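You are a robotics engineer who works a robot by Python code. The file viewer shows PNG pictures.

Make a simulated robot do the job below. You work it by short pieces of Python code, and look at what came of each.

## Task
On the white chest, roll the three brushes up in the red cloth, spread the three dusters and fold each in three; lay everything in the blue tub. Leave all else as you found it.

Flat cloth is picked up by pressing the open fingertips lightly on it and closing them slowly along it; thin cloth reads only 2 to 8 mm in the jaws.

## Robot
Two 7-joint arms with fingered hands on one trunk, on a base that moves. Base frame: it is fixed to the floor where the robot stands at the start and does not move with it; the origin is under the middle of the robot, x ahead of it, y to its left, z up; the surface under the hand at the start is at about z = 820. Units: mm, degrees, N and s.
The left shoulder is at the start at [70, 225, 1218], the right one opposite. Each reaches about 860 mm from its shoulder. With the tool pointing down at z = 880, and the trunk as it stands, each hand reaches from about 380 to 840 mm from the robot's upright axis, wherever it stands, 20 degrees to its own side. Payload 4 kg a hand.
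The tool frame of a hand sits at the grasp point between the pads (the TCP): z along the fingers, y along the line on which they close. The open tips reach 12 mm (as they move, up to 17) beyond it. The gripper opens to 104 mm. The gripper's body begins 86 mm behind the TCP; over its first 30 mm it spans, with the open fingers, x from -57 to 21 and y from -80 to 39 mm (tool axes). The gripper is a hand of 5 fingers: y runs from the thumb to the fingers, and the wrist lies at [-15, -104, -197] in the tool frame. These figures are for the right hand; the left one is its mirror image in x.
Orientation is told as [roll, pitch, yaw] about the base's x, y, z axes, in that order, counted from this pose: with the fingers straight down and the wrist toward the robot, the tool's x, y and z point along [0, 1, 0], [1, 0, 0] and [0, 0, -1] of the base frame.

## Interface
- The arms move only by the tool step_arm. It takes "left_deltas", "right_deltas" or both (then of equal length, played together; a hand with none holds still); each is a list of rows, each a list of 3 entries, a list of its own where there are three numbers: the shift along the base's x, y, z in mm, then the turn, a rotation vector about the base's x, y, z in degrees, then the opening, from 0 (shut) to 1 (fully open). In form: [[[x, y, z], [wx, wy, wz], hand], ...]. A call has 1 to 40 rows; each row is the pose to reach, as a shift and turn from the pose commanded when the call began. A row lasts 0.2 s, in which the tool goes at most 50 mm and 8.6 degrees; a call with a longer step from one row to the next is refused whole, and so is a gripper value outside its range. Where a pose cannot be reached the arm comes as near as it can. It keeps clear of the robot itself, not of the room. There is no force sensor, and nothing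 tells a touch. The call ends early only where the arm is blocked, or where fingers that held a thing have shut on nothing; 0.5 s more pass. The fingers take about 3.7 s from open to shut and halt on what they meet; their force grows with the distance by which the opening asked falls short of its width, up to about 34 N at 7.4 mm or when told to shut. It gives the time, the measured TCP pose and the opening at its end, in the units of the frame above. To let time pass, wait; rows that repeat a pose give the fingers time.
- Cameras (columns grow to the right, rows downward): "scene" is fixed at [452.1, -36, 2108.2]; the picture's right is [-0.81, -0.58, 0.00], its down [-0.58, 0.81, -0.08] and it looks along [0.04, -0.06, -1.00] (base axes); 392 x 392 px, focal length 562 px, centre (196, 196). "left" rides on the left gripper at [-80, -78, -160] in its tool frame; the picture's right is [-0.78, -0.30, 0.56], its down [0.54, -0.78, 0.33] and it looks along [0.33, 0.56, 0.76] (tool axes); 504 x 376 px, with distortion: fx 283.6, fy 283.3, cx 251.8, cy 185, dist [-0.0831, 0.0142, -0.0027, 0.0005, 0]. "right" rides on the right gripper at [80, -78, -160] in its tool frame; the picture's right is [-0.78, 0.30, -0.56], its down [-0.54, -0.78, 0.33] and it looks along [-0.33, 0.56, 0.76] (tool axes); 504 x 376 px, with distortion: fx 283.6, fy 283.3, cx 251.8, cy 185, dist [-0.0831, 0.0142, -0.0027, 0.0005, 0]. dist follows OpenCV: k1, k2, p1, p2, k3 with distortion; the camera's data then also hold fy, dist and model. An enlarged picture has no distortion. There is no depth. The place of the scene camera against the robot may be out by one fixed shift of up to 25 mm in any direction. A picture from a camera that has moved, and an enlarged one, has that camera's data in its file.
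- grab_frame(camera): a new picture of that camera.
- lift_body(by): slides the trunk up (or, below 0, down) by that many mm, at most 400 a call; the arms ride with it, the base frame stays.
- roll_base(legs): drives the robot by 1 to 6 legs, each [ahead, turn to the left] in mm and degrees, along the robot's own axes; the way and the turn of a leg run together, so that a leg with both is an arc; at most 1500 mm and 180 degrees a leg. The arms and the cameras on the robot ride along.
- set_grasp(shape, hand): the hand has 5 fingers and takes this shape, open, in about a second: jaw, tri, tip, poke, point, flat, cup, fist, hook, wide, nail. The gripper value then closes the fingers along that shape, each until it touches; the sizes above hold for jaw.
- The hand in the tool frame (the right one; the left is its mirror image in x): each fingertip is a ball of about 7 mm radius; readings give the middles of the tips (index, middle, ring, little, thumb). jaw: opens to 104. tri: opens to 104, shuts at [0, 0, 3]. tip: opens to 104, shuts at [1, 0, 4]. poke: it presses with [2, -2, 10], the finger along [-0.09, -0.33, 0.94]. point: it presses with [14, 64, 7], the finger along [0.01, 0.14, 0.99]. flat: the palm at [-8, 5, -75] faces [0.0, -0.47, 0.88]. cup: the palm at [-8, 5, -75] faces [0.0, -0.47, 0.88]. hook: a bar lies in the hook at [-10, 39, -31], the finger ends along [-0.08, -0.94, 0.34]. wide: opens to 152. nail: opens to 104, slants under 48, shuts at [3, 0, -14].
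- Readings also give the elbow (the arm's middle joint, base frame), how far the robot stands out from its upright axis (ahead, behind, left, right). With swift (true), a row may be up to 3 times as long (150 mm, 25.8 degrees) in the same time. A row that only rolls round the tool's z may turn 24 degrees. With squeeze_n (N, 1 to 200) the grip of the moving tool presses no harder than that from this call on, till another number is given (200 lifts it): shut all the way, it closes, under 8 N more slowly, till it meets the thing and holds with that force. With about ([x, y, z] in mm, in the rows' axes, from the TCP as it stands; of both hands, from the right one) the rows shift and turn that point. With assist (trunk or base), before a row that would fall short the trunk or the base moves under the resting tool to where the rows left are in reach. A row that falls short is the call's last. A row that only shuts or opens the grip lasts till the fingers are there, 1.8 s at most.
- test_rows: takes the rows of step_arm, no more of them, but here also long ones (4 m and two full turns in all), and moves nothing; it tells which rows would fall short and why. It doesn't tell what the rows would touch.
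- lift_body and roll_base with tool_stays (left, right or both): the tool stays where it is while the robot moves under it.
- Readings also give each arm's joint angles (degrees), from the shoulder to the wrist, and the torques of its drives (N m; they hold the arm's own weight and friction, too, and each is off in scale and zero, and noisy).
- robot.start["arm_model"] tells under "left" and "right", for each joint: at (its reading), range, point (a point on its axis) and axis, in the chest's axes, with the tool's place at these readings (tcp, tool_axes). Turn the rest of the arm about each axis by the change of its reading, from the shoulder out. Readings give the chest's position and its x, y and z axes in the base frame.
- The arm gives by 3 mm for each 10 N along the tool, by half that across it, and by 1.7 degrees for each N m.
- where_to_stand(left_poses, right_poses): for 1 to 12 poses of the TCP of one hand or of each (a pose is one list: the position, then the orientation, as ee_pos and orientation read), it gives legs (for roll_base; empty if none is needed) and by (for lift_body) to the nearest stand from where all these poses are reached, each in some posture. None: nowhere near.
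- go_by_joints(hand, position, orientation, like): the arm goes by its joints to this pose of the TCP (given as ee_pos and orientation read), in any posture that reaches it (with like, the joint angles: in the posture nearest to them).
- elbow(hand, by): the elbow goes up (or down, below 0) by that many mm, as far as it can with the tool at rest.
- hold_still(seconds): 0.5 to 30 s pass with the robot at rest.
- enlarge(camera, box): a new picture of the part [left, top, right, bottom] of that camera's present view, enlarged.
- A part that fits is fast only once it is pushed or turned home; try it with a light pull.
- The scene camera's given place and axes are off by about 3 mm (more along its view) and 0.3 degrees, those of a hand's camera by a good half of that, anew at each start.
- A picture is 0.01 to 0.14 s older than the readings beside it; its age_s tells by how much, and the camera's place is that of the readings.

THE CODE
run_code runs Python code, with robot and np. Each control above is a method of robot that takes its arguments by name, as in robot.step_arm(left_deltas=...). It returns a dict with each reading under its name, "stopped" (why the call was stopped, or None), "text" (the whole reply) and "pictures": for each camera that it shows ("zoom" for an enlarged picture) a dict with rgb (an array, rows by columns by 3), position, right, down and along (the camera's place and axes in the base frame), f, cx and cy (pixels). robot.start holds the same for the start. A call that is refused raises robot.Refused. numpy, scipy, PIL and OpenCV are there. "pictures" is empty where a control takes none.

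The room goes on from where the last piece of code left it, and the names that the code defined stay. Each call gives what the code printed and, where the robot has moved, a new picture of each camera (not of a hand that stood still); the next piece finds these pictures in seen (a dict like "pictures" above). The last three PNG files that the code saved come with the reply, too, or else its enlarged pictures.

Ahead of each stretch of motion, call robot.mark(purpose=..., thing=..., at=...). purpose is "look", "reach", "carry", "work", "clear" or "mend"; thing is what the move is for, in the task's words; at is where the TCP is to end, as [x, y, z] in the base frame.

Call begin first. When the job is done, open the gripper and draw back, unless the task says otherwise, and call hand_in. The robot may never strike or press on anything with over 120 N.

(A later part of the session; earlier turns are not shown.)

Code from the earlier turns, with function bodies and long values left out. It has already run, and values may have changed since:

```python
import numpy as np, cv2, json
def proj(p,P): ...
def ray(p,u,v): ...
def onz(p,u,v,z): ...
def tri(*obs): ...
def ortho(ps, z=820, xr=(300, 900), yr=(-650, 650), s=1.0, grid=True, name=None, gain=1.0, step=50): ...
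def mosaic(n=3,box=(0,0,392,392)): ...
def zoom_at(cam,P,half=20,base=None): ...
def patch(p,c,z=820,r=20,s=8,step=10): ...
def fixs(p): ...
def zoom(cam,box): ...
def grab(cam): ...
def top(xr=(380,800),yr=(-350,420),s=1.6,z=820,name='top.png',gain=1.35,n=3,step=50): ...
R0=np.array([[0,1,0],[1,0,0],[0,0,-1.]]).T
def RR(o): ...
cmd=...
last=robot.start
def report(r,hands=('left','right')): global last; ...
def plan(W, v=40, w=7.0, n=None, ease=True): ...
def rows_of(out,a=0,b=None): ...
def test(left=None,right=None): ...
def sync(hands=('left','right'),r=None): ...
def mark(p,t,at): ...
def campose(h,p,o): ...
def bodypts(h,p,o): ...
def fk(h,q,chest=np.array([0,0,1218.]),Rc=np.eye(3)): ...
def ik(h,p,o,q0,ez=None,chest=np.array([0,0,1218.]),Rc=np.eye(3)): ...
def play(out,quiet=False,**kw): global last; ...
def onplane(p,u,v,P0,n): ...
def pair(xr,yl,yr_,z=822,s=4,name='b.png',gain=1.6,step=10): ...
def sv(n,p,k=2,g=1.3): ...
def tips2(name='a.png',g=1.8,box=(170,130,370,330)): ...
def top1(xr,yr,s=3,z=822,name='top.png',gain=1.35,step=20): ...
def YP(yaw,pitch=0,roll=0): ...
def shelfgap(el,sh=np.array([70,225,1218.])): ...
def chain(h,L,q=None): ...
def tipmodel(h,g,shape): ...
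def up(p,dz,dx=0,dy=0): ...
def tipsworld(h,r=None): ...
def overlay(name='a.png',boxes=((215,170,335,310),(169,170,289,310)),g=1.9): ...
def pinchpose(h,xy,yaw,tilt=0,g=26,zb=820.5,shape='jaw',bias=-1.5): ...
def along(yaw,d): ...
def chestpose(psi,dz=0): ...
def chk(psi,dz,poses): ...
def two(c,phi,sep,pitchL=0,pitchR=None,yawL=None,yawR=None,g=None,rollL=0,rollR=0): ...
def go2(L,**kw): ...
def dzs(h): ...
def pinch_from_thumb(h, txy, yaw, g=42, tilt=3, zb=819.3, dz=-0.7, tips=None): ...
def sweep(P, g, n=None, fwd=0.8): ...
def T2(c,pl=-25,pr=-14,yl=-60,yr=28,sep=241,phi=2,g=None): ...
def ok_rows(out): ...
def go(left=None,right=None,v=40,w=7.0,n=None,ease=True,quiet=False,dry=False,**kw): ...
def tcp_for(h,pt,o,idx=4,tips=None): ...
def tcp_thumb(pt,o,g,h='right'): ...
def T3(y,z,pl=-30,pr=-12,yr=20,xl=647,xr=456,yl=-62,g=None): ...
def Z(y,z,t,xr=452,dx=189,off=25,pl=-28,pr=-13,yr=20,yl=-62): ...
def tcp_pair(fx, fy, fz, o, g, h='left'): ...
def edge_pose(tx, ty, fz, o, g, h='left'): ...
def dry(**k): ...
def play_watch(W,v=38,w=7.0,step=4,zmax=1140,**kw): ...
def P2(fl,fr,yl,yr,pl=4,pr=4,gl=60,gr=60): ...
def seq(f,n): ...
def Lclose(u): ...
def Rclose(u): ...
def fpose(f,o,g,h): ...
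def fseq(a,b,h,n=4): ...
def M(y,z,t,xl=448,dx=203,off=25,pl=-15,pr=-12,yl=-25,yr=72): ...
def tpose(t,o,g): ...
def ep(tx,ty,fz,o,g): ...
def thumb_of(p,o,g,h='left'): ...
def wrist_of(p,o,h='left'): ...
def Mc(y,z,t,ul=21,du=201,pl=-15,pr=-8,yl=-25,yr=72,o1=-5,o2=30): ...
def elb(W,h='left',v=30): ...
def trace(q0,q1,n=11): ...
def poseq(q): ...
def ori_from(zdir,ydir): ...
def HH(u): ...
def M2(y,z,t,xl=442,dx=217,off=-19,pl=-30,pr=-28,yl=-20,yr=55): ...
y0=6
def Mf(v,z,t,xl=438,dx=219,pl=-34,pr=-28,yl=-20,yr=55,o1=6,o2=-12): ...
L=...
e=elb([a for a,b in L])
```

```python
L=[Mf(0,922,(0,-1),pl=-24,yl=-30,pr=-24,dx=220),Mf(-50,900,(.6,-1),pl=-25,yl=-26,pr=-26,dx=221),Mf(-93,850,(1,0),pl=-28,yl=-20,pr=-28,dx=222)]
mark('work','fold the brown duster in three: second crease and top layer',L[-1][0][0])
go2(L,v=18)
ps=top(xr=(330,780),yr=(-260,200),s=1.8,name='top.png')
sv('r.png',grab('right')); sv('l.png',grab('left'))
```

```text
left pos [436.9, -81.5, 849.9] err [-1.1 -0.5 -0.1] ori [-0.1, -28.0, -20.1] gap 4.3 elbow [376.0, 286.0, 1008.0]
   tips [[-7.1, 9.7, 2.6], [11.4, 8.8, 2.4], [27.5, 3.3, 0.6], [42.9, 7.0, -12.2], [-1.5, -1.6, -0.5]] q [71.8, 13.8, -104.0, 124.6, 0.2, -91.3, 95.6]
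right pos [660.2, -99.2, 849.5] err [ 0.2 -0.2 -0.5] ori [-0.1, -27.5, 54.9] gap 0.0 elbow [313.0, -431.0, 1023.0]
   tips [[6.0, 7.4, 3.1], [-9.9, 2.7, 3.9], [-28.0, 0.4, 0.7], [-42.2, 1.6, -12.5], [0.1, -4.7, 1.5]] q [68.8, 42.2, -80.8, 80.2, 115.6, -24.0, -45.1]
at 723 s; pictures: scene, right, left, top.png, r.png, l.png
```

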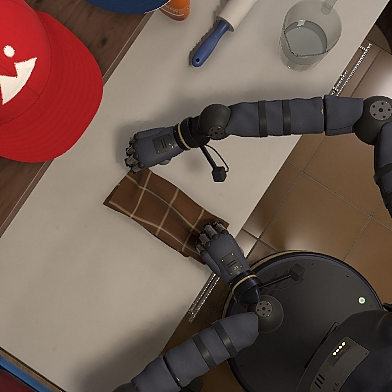

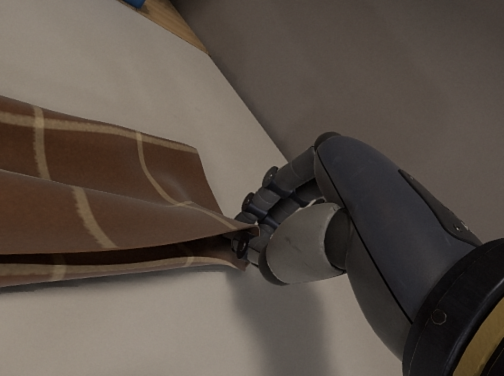

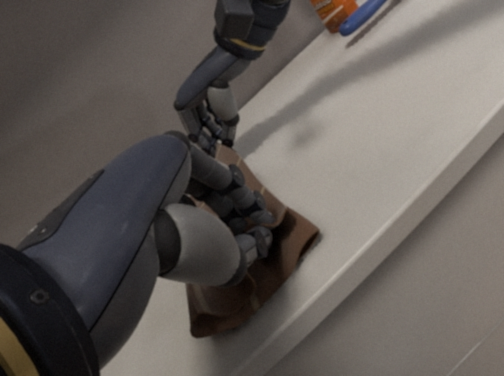

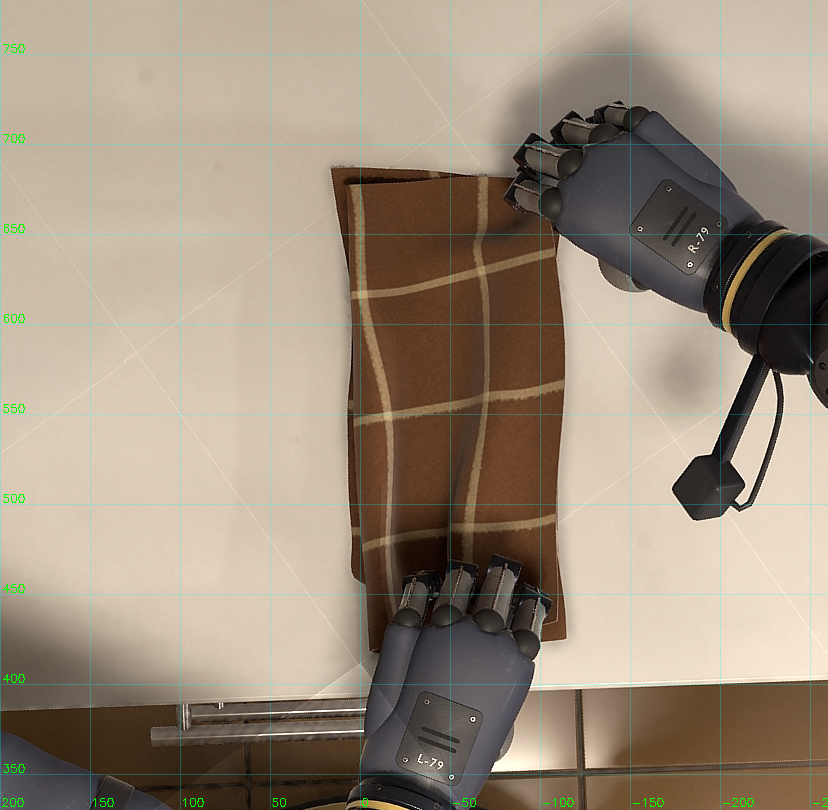

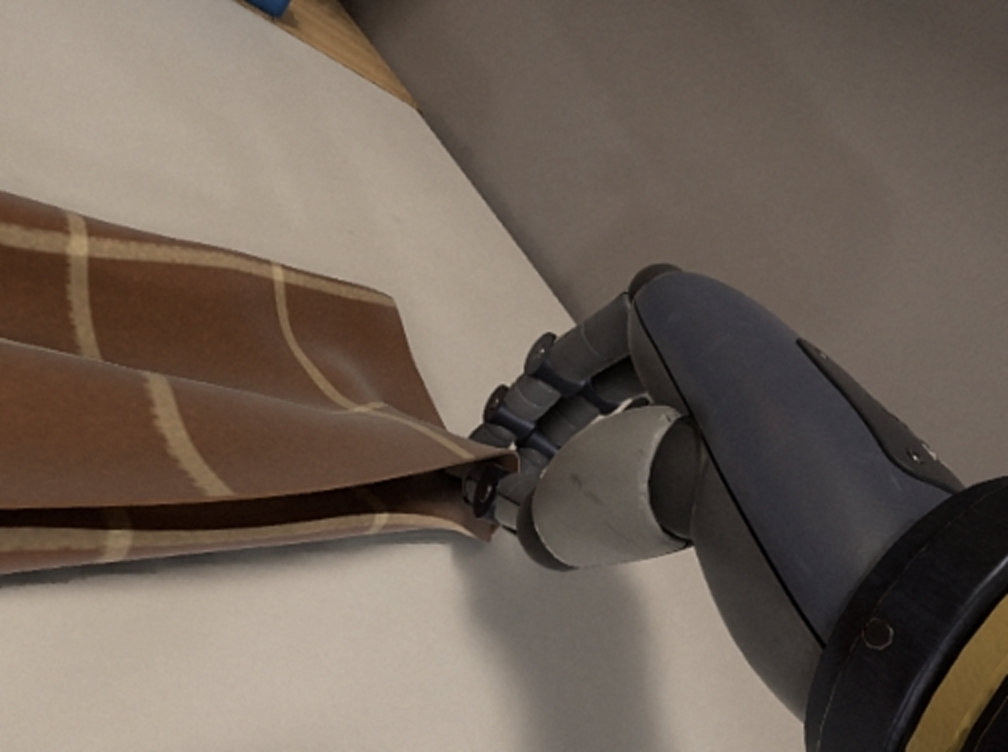

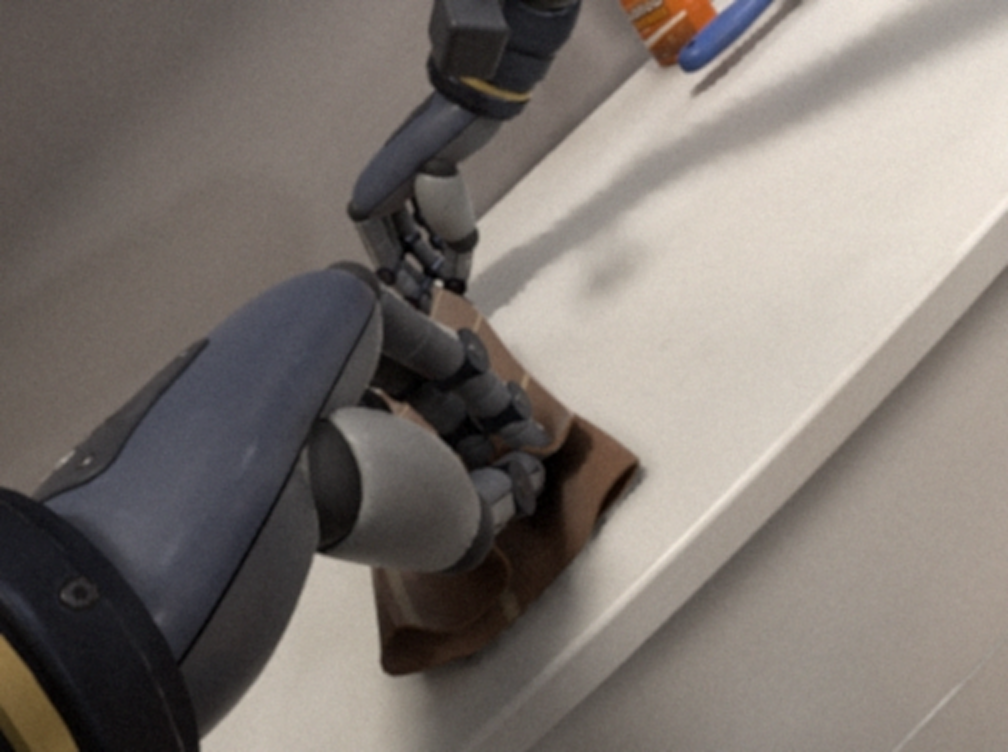

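```python
E=392.5
og=[0,-38,-12]
Lw=[((436,-87,846),[0,-33,-20],None),((433,-87,848),None,20),tpose((404,-78,838),[0,-42,-19],32),tpose((381,-60,834),[0,-48,-16],46),tpose((376,-44,815),[0,-45,-13],64),ep(E-16,-37,856,og,80)]
Rw=[((660,-103,847),[0,-30,55],None),((658,-106,850),None,20),((642,-130,856),[0,-34,56],30),((615,-160,905),[0,-34,64],50),((575,-150,975),[0,-35,76],76),((545,-130,1020),[0,-36,82],100)]
vv=[8,10,18,28,28,28]
out=plan({'left':Lw,'right':Rw},v=vv); p,q,g=out['left']
print(np.array([np.r_[p[i]+q[i].as_matrix()@R0@np.array([0,-g[i]*52-7.3,2.8]),p[i]+q[i].as_matrix()@R0@np.array([2.5,g[i]*52+7.3,3.9])] for i in range(len(p))]).round()[4:14])
mark('clear','let go of the folded brown duster',Lw[-1][0])
go(left=Lw,right=Rw,v=vv)
p=top1((350,740),(-180,80),s=2.6,name='top.png')
sv('l.png',grab('left'))
```

```text
[[420. -82. 836. 449. -90. 855.]
 [411. -80. 838. 444. -89. 863.]
 [403. -77. 838. 437. -87. 869.]
 [394. -72. 837. 431. -82. 873.]
 [386. -66. 836. 424. -75. 876.]
 [381. -61. 834. 422. -70. 878.]
 [380. -56. 832. 423. -66. 879.]
 [379. -52. 828. 425. -62. 877.]
 [377. -48. 823. 428. -58. 874.]
 [377. -45. 817. 430. -55. 871.]]
left pos [410.6, -45.0, 829.2] err [-0.7 -0.6 -0.8] ori [-0.1, -38.0, -11.9] gap 80.6 elbow [315.0, 306.0, 909.0]
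   tips [[-6.2, 47.2, 3.5], [11.6, 48.0, 4.4], [28.6, 46.7, 0.5], [42.2, 46.2, -14.3], [0.3, -47.8, 3.2]] q [50.8, 17.4, -102.3, 126.8, -29.5, -100.4, 88.1]
right pos [545.4, -130.8, 1019.3] err [ 0.4 -0.8 -0.7] ori [0.0, -35.5, 81.7] gap 95.8 elbow [269.0, -481.0, 1049.0]
   tips [[5.7, 56.5, 2.6], [-11.1, 57.4, 4.2], [-27.8, 57.2, -0.1], [-43.5, 55.9, -17.9], [0.5, -58.1, 2.0]] q [68.7, 54.0, -58.9, 92.3, 135.8, -56.8, -59.6]
at 728 s; pictures: scene, right, left, top.png, l.png
```

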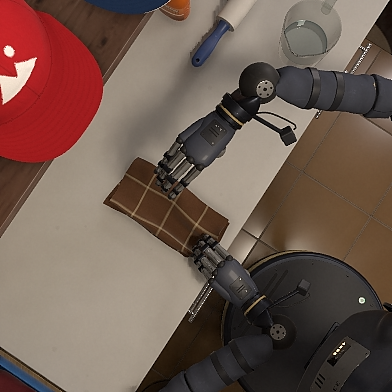

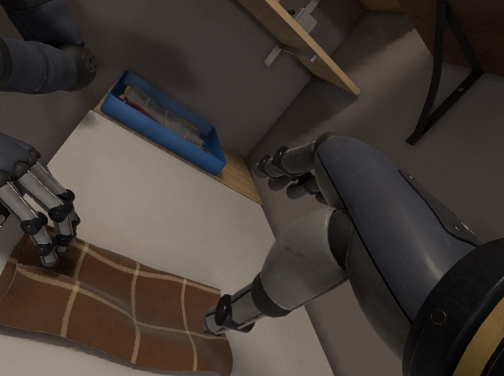

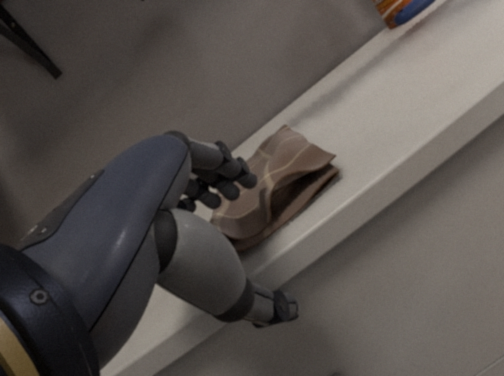

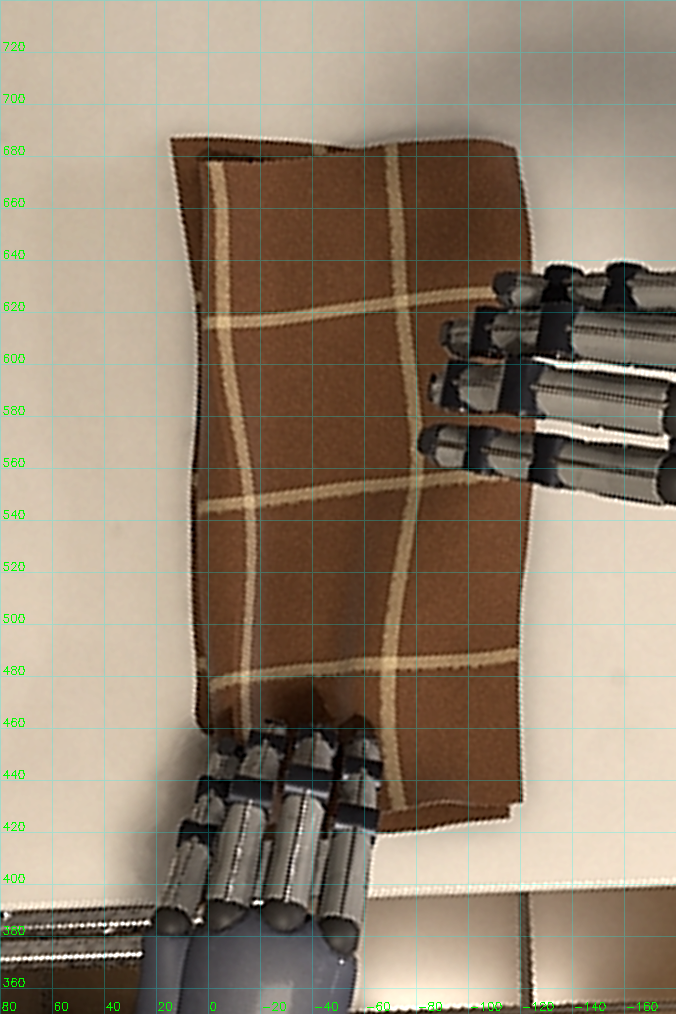

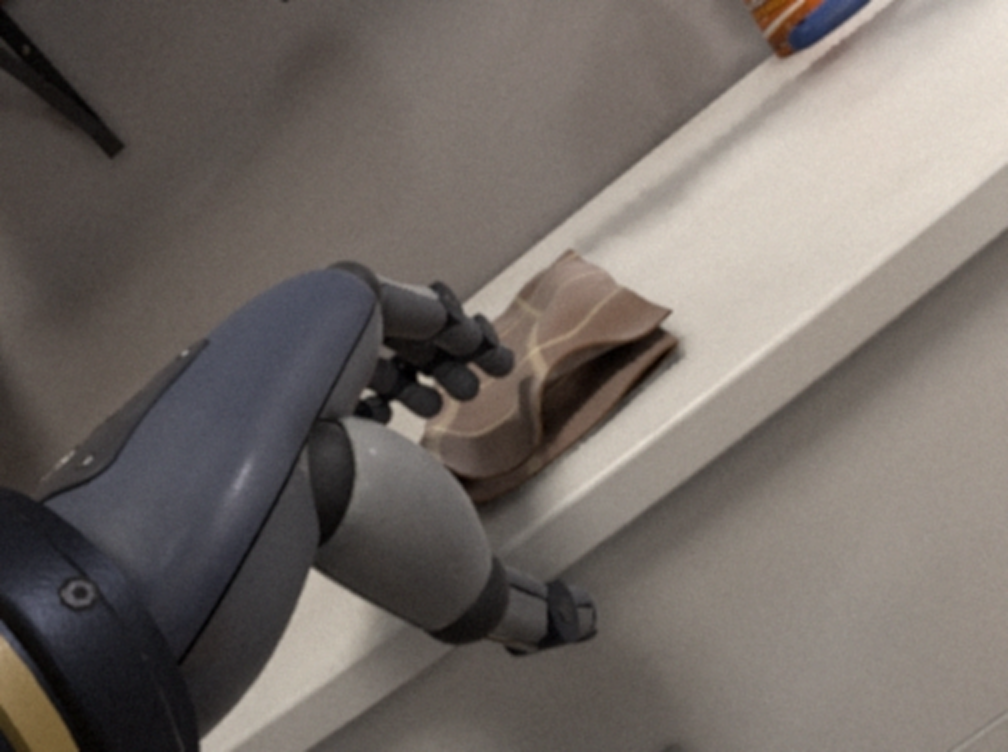

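```python
Wp=[ep(E-15,-35,843,[0,-36,-12],80),ep(E-15,-39,830.6,[0,-36,-12],80)]
W=seq(lambda u: ep(E-15,-39-8*u,829.8,[0,-36,-12],80-50*u),8)
mark('reach','folded brown duster: near end',Wp[-1][0])
go(left=Wp,v=12)
print(tipsworld('left').round(1))
mark('work','slide the folded brown duster to the edge and grip it',W[-1][0])
go(left=W,n=12,squeeze_n=26)
print(tipsworld('left').round(1))
p=top1((330,740),(-180,80),s=2.4,name='top.png')
sv('l.png',zoom('left',(130,130,400,332)),g=1.6)
```

```text
left pos [412.9, -47.5, 806.0] err [-0.4 -0.9  0. ] ori [-0.3, -36.2, -11.9] gap 80.6 elbow [312.0, 307.0, 904.0]
   tips [[-6.2, 47.2, 3.5], [11.6, 48.0, 4.4], [28.6, 46.7, 0.5], [42.2, 46.2, -14.3], [0.3, -47.8, 3.2]] q [49.9, 17.5, -103.0, 123.9, -28.7, -98.1, 90.1]
[[450.9 -61.9 831.1]
 [455.8 -44.7 830.7]
 [456.  -27.4 833.1]
 [450.  -12.1 844.6]
 [377.1 -39.7 775.2]]
left pos [393.0, -50.8, 820.3] err [-0.5 -0.4  0.5] ori [-0.3, -36.2, -11.8] gap 29.5 elbow [309.0, 296.0, 898.0]
   tips [[-5.9, 18.8, 3.2], [11.1, 20.5, 2.8], [26.8, 18.3, -0.2], [41.5, 21.1, -11.7], [-1.5, -14.0, 0.0]] q [48.9, 15.7, -102.9, 127.0, -29.9, -102.5, 87.4]
[[408.5 -60.1 828.8]
 [413.1 -43.7 830.1]
 [412.9 -27.6 831.2]
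 [411.5 -12.2 842. ]
 [381.6 -50.  812. ]]
at 732 s; pictures: scene, left, top.png, l.png
```

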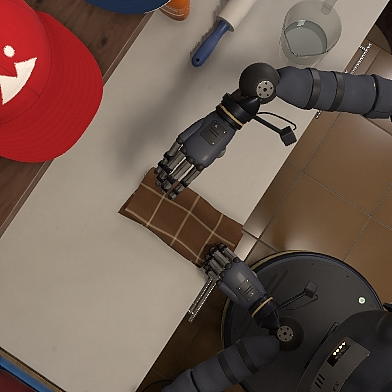

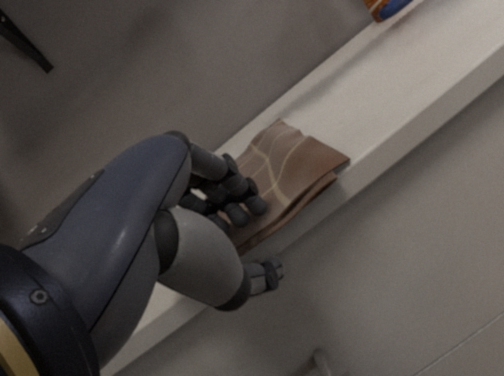

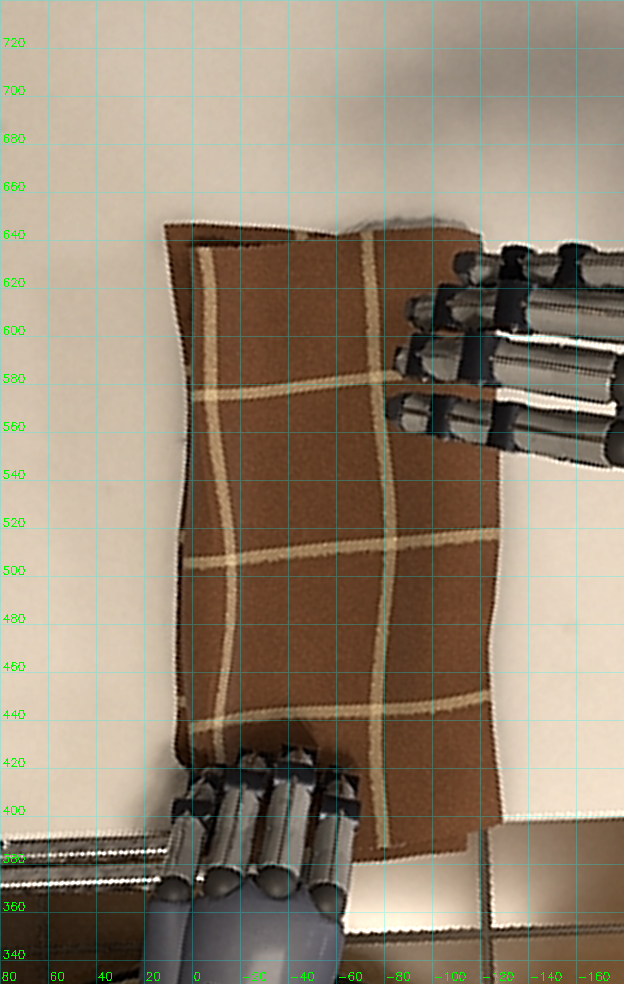

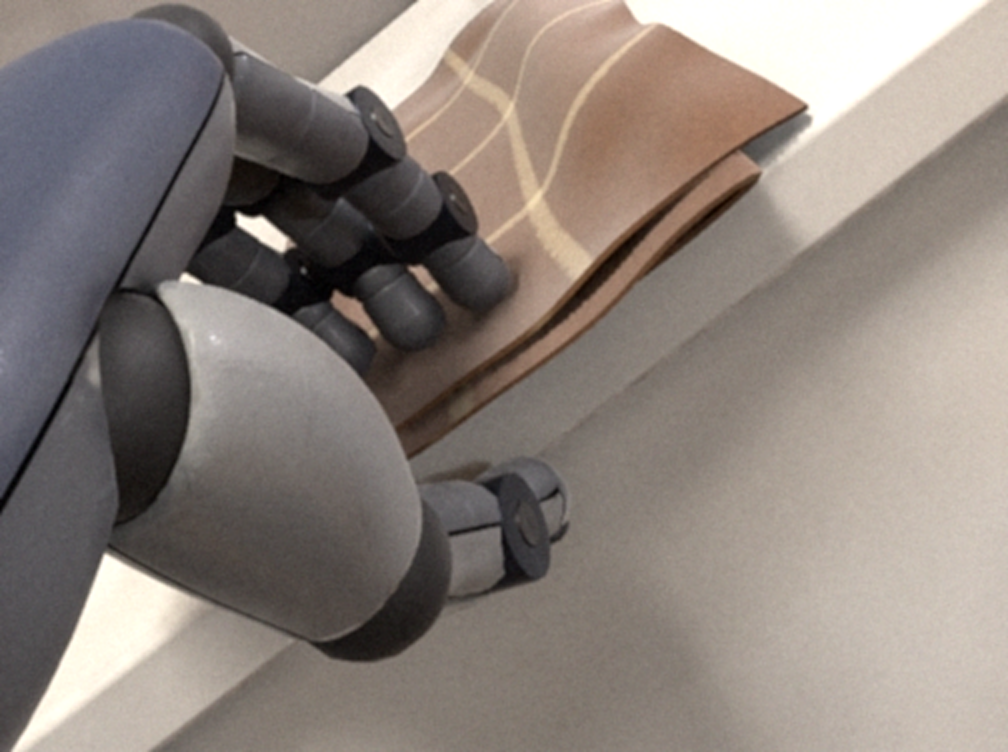

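```python
o5=[0,-46,-12]
W=[ep(E-20,-47,829.8,[0,-40,-12],23),ep(E-18,-48,830.5,o5,8),(edge_pose(E-17,-48,833,o5,3),o5,0)]
mark('work','grip the folded brown duster at its near end',W[-1][0])
go(left=W,n=11,squeeze_n=10)
print(tipsworld('left').round(1))
sv('l.png',zoom('left',(130,130,400,332)),g=1.6)
sv('r.png',zoom('right',(0,180,140,285)),g=1.8)
```

```text
left pos [378.6, -49.5, 829.3] err [-0.9 -0.6 -0.1] ori [-0.2, -46.1, -12.0] gap 11.9 elbow [274.0, 303.0, 866.0]
   tips [[-4.9, 12.1, 3.3], [11.1, 12.2, 2.9], [26.9, 7.9, 1.1], [42.3, 10.3, -11.6], [-1.2, -4.6, -0.7]] q [40.4, 16.9, -103.8, 126.1, -48.7, -100.0, 83.7]
[[388.1 -56.5 835.7]
 [391.3 -40.9 836.1]
 [390.4 -24.5 834.2]
 [386.3  -7.9 844.7]
 [374.7 -49.9 826.5]]
at 735 s; pictures: scene, left, l.png, r.png
```

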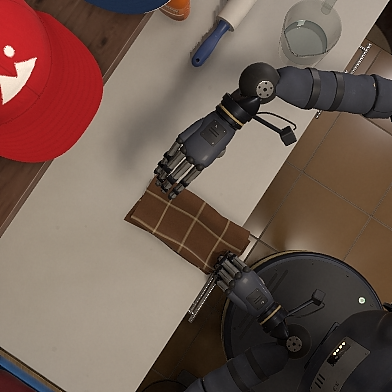

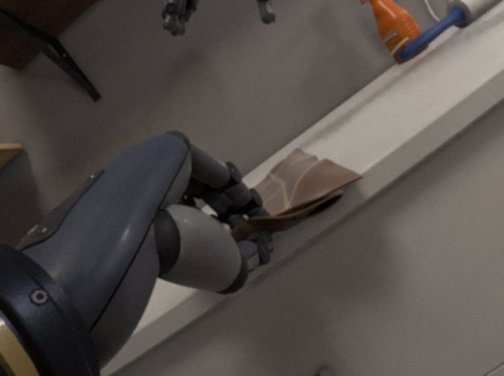

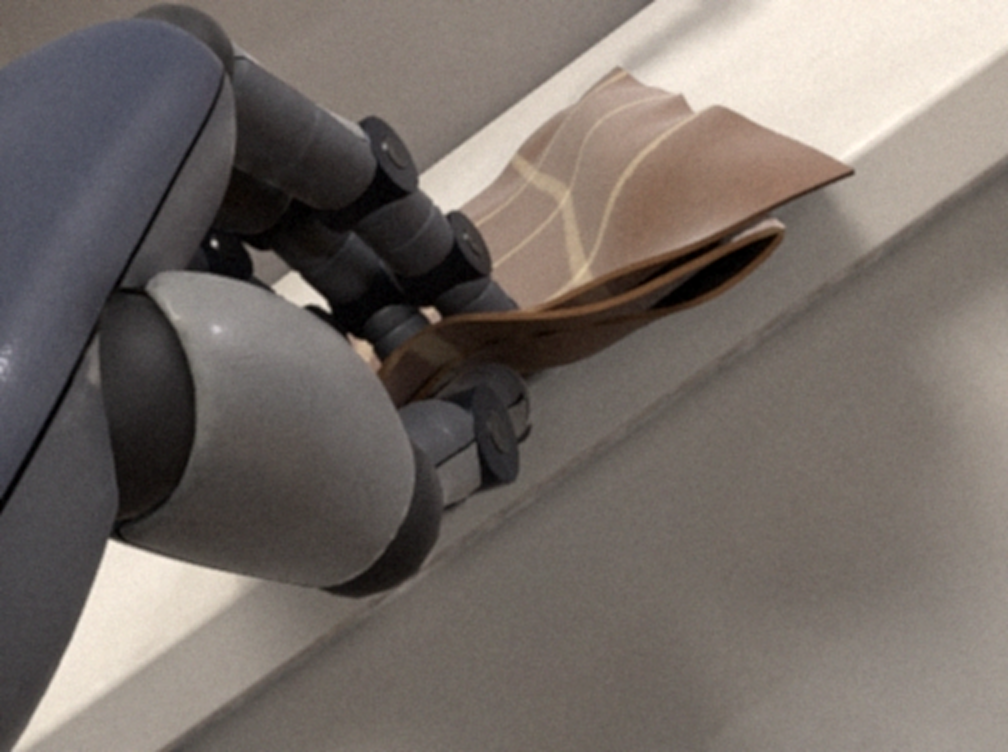

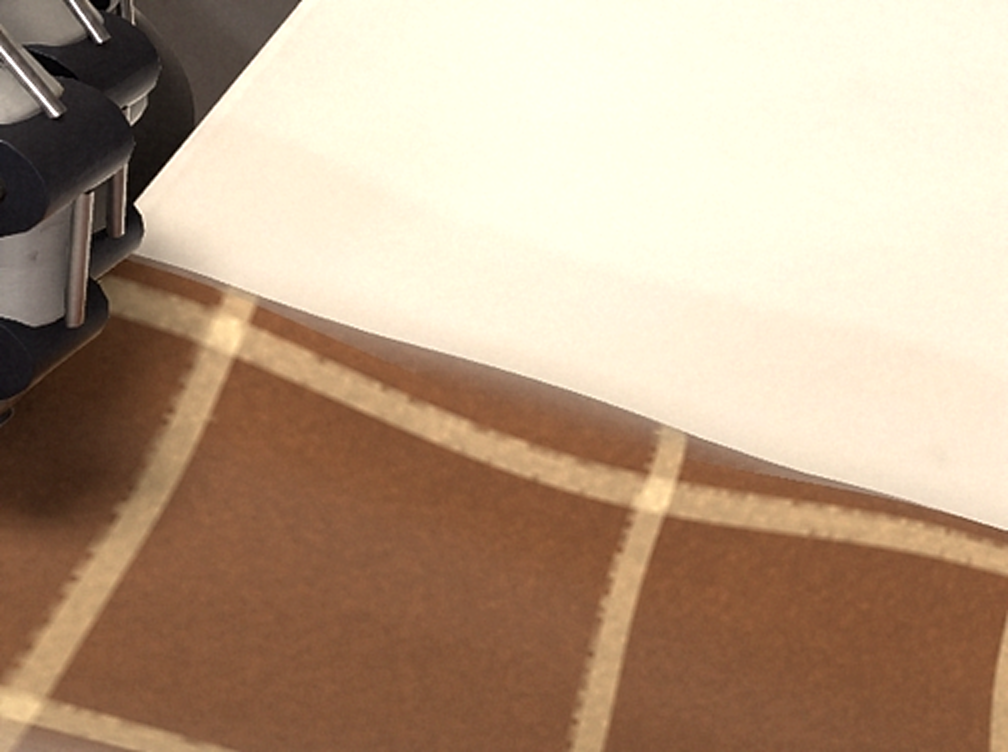

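```python
Wc=[((384,-49,858),[0,-48,-12],None),((450,-49,935),[0,-53,-12],None),((540,-47,1040),[0,-60,-12],None),((566,-35,1100),[0,-65,-11],None),((578,70,1132),[0,-69,-8],None),((582,230,1138),[0,-70,-5],None)]
Wr=[((549,-160,1020),None,None),((555,-210,1016),[0,-34,81],None),((560,-240,1012),[0,-33,80],None),(None,None,None),(None,None,None),(None,None,None)]
e=elb(Wc); print(max(x[3][2] for x in e),e[-1]); print(elb(Wr[:3],'right')[-1])
assert max(x[3][2] for x in e)<1100
mark('carry','folded brown duster to the blue tub',Wc[-1][0])
go(left=Wc,right=Wr,v=[12,24,26,22,24,24])
sv('r.png',grab('right')); sv('l.png',grab('left'),g=1.7)
psz=zoom('scene',(0,260,110,370)); sv('s.png',psz,g=1.5)
```

```text
1066 ([582, 230, 1138], [64, 68, -63, 132, -20, -56, 92], 0.0, [199, 525, 1066])
([560, -240, 1012], [68, 59, -56, 80, 140, -71, -68], 0.0, [243, -500, 1060])
left pos [580.8, 229.6, 1137.8] err [-1.2 -0.4 -0.2] ori [-0.5, -70.2, -4.7] gap 11.5 elbow [199.0, 523.0, 1051.0]
   tips [[-4.9, 12.1, 3.3], [11.6, 10.5, 3.3], [27.1, 8.0, -0.5], [42.3, 10.3, -11.6], [-1.0, -4.6, -0.6]] q [59.8, 67.0, -57.7, 132.4, -19.3, -54.9, 89.1]
right pos [560.0, -240.1, 1011.1] err [ 0.  -0.1 -0.9] ori [0.1, -32.8, 80.2] gap 95.9 elbow [244.0, -501.0, 1059.0]
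   tips [[5.7, 56.5, 2.6], [-11.1, 57.4, 4.2], [-27.8, 57.2, -0.1], [-42.9, 55.4, -17.6], [0.5, -58.1, 2.0]] q [68.7, 59.6, -56.8, 80.2, 140.1, -70.9, -68.4]
at 744 s; pictures: scene, right, left, r.png, l.png, s.png
```

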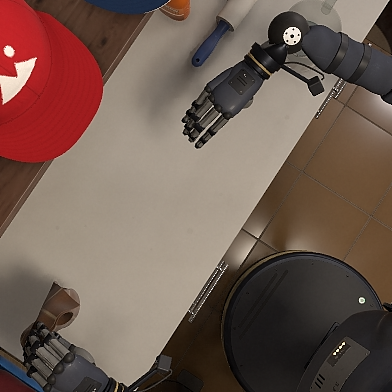

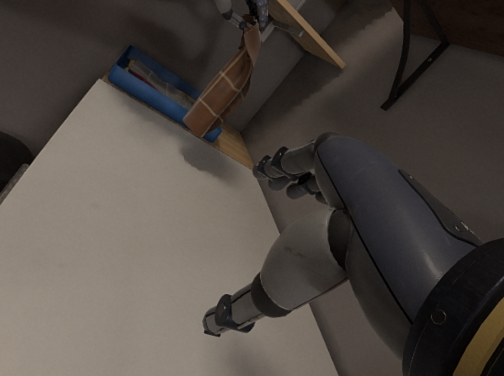

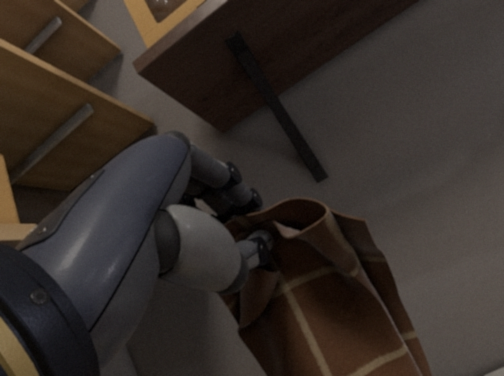

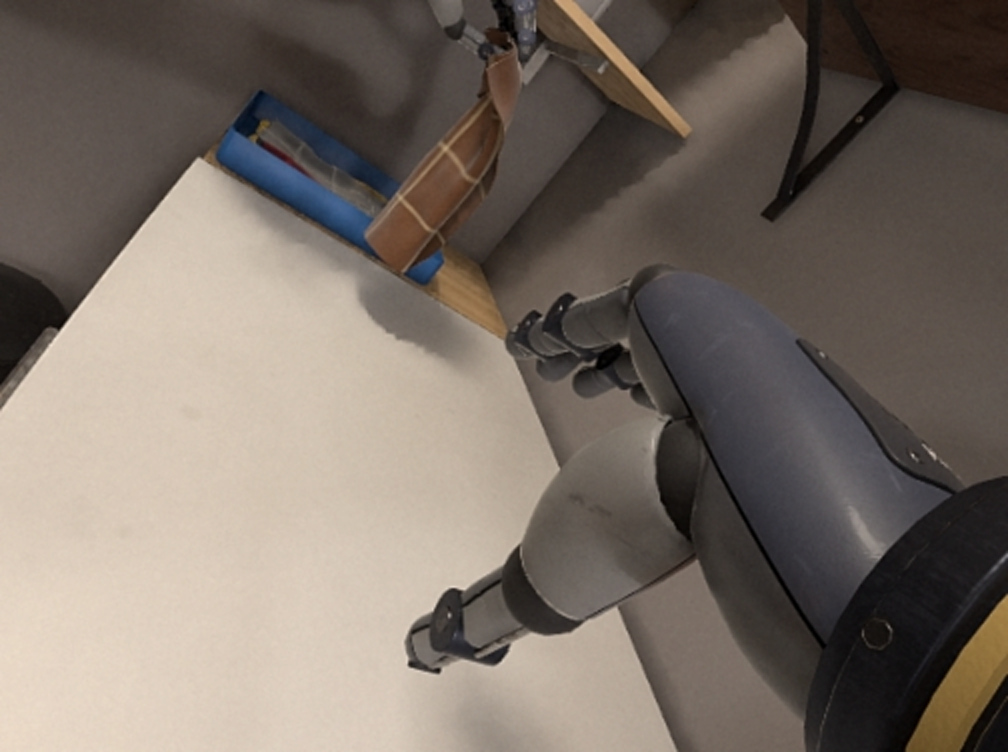

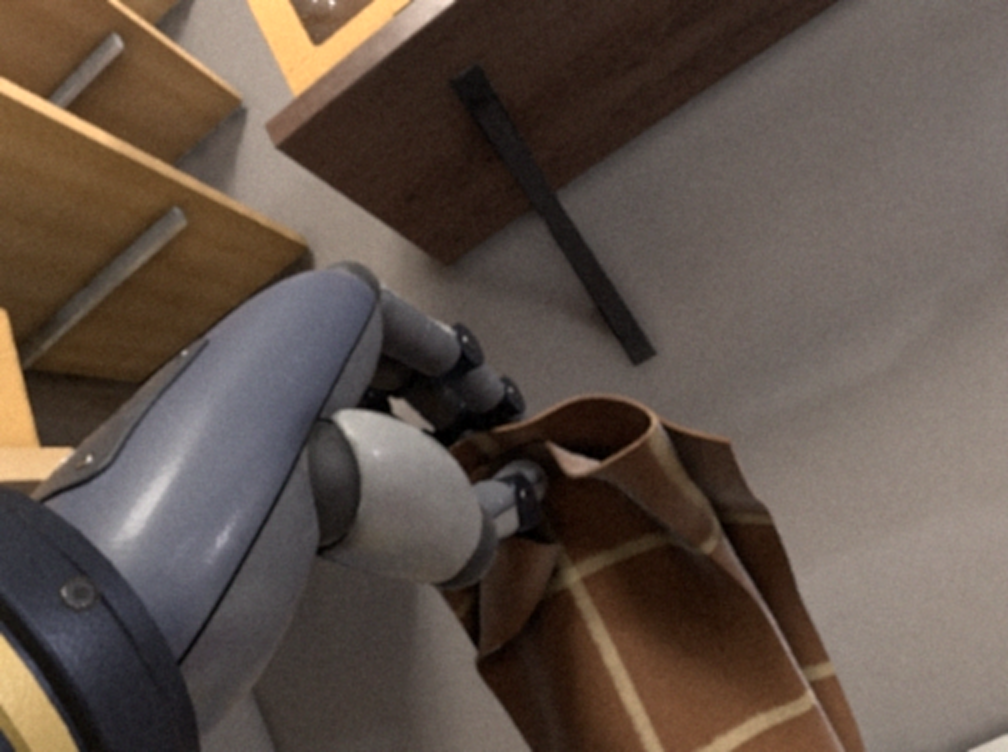

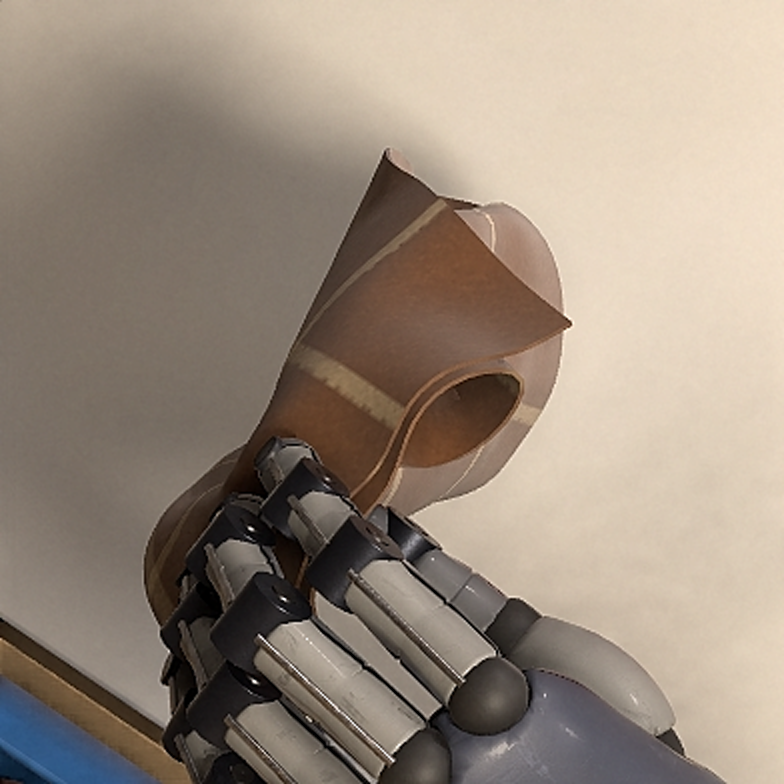

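```python
sv('l.png',zoom('left',(190,190,440,376)),g=2.0)
prz=zoom('right',(140,0,330,142)); sv('r.png',prz,g=1.9)
```

```text
at 744 s; pictures: l.png, r.png
```

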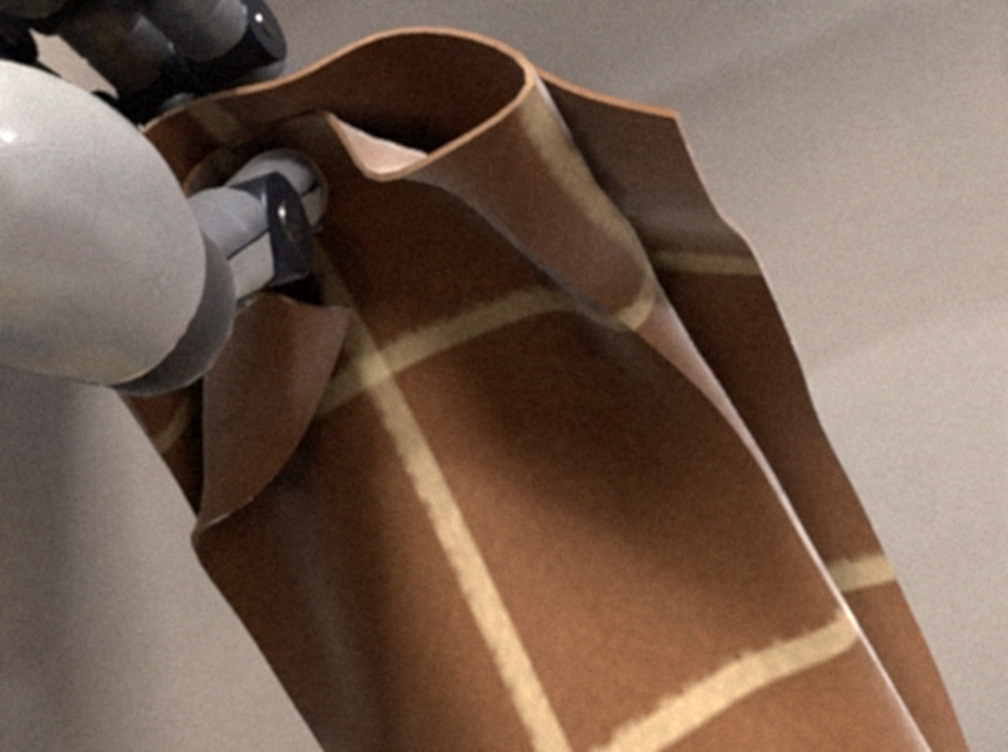

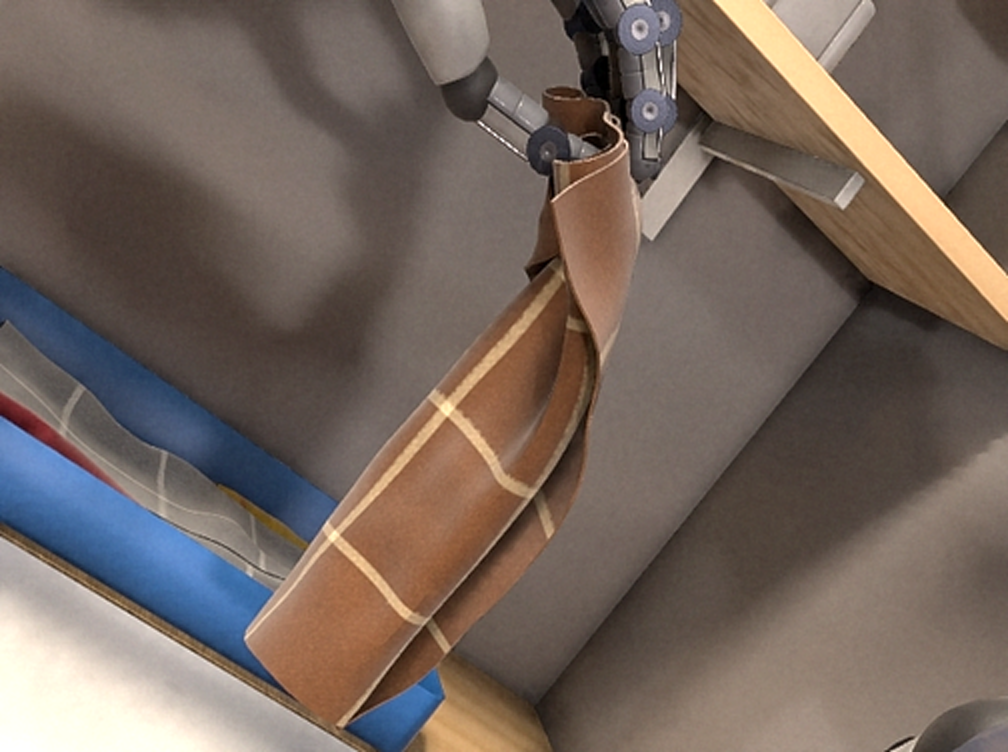

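```python
print('stripe end',tri((prz,247/2,638/2),(psz,540/2,415/2)))
print('loop far',tri((prz,338/2,726/2),(psz,500/2,204/2)))
print('top hem',tri((prz,550/2,532/2),(psz,395/2,152/2)))
for z in (900,950,1000): print(z,onz(psz,146/2,575/2,z).round())
def elb2(W,dz,q0=None,v=24,h='left'):
    out=plan({h:W},v); p,q,g=out[h]; c=np.array([0,0,1218.+dz]); qq=np.array(last[h+'_joint angles']) if q0 is None else q0; res=[]
    for i in range(len(p)):
        qq,e,el=ik(h,p[i],q[i],qq,chest=c); res.append((np.round(p[i]).astype(int).tolist(),qq.round().astype(int).tolist(),e,el.astype(int).tolist()))
    return res
WA=[((596,400,1138),[0,-72,-3],None),((640,560,1136),[0,-70,-3],None),((684,604,1112),[0,-64,-3],None)]
WB=[((660,604,1082),[0,-60,-4],None),((600,601,1030),[0,-50,-5],None),((530,597,960),[0,-40,-6],None),((475,593,897),[0,-32,-7],None),((446,590,860),[0,-29,-7],None)]
for dz in (-170,-190):
    q0=np.array(last['left_joint angles'])
    for d in np.linspace(-100,dz,8): q0,e,el=ik('left',cmd['left']['p'],cmd['left']['r'],q0,chest=np.array([0,0,1218.+d]))
    r_=elb2(WA+WB,dz,q0); print(dz,q0,el,'max',max(x[3][2] for x in r_))
    for x in r_[::5]+[r_[-1]]: print('   ',x)
```

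```text
stripe end (array([575.75073533, 239.30894766, 899.86252038]), [0.8, 0.8])
loop far (array([620.43500157, 196.31623824, 902.80367452]), [1.9, 1.9])
top hem (array([ 635.80082387,  177.05436905, 1025.33673578]), [1.3, 1.3])
900 [643. 344. 900.]
950 [636. 328. 950.]
1000 [ 629.  311. 1000.]
-170 [ 71.   65.9 -55.4 131.1  -3.2 -55.9  79.5] [ 215.  520. 1010.] max 1052
    ([582, 242, 1138], [70, 68, -55, 131, -3, -54, 81], 0.0, [204, 525, 1012])
    ([591, 359, 1138], [64, 85, -52, 122, -12, -33, 98], 0.0, [116, 552, 1039])
    ([610, 477, 1138], [62, 90, -52, 103, -40, -13, 130], 0.0, [89, 555, 1052])
    ([660, 583, 1130], [44, 67, -9, 74, -69, 21, 136], 0.0, [174, 528, 968])
    ([631, 603, 1056], [30, 74, -5, 74, -64, 27, 136], 0.0, [134, 542, 979])
    ([545, 598, 976], [-12, 69, 37, 88, -78, 39, 148], 0.0, [64, 538, 941])
    ([468, 592, 888], [-25, 58, 51, 96, -85, 51, 147], 0.0, [12, 513, 896])
    ([446, 590, 860], [-28, 54, 52, 98, -86, 52, 145], 0.0, [-5, 502, 884])
-190 [ 74.3  65.1 -54.8 130.2   1.3 -56.3  76.8] [221. 518. 998.] max 1083
    ([582, 242, 1138], [74, 67, -54, 130, 1, -54, 78], 0.0, [210, 523, 999])
    ([591, 359, 1138], [68, 84, -52, 121, -5, -32, 92], 0.0, [121, 552, 1020])
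    ([610, 477, 1138], [64, 89, -51, 103, -24, -11, 114], 0.0, [93, 555, 1031])
    ([660, 583, 1130], [59, 75, -33, 73, -48, 15, 126], 0.0, [158, 542, 994])
    ([631, 603, 1056], [53, 83, -37, 74, -44, 21, 127], 0.0, [121, 551, 1009])
    ([545, 598, 976], [53, 101, -57, 88, -18, 19, 113], 0.0, [38, 552, 1066])
    ([468, 592, 888], [58, 110, -74, 96, -12, 20, 104], 0.0, [-7, 542, 1083])
    ([446, 590, 860], [61, 112, -81, 98, -10, 20, 100], 0.0, [-19, 539, 1081])
at 744 s; pictures: none, as the robot has not moved
```

```python
mark('carry','folded brown duster to the blue tub',(680,592,1115))
r=robot.lift_body(by=-80,tool_stays='both'); report(r); print(r['chest position'])
print(r['text'][-300:])
```

```text
left pos [581.7, 229.4, 1138.4] err [-0.3 -0.6  0.4] ori [-0.5, -70.1, -4.6] gap 11.5 elbow [219.0, 518.0, 1002.0]
   tips [[-4.9, 12.1, 3.3], [11.6, 10.5, 3.3], [27.1, 8.0, -0.5], [42.3, 10.3, -11.6], [-1.0, -4.6, -0.6]] q [73.1, 65.2, -55.1, 130.6, -0.6, -56.1, 78.0]
right pos [560.2, -240.0, 1012.3] err [0.2 0.  0.3] ori [0.0, -32.8, 80.2] gap 95.9 elbow [258.0, -496.0, 1011.0]
   tips [[5.7, 56.5, 2.6], [-11.1, 57.4, 4.2], [-27.8, 57.2, -0.1], [-42.9, 55.4, -17.6], [0.5, -58.1, 2.0]] q [79.2, 58.3, -57.3, 78.0, 139.8, -75.2, -59.9]
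[0.2, -0.1, 1035.9]
1.18, 0.86, 0.37, -0.13]
right_elbow: [258.0, -496.0, 1011.0]
trunk travel left (down, up): [-529.0, 411.0]
robot x, y, heading: [2.0, 2.6, -0.0]
stands out: [620.0, 270.0, 590.0, 570.0]
chest position: [0.2, -0.1, 1035.9]
chest axes: [[1.0, 0.0031, -0.0002], [-0.0031, 1.0, 0.0], [0.0002, 0.0, 1.0]]
at 746 s; pictures: scene
```

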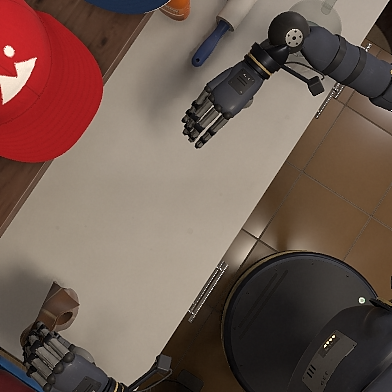

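```python
pl=grab('left'); pr=grab('right')
print('bracket end',tri((pl,183/2,218/2),(prz,852/2,190/2)))
print('bracket wall end',tri((pl,25/2,362/2),(prz,705/2,143/2)))
print('shelf far front corner',tri((pl,307/2,248/2),(pr,686/2,138/2)))
plz=zoom('left',(100,100,300,250)); sv('l.png',plz,g=1.8); sv('r.png',pr)
# knuckle: left hand silhouette from left cam and scene
psz2=zoom('scene',(10,310,90,390)); sv('s.png',psz2,g=1.6)
```

```text
bracket end (array([ 615.10480026,  280.18317153, 1244.71185268]), [77.6, 77.6])
bracket wall end (array([ 574.7133625 ,  342.79042233, 1216.10631019]), [69.2, 69.2])
shelf far front corner (array([ 748.44298711,  295.09506923, 1276.21840874]), [94.6, 94.6])
at 746 s; pictures: l.png, r.png, s.png
```

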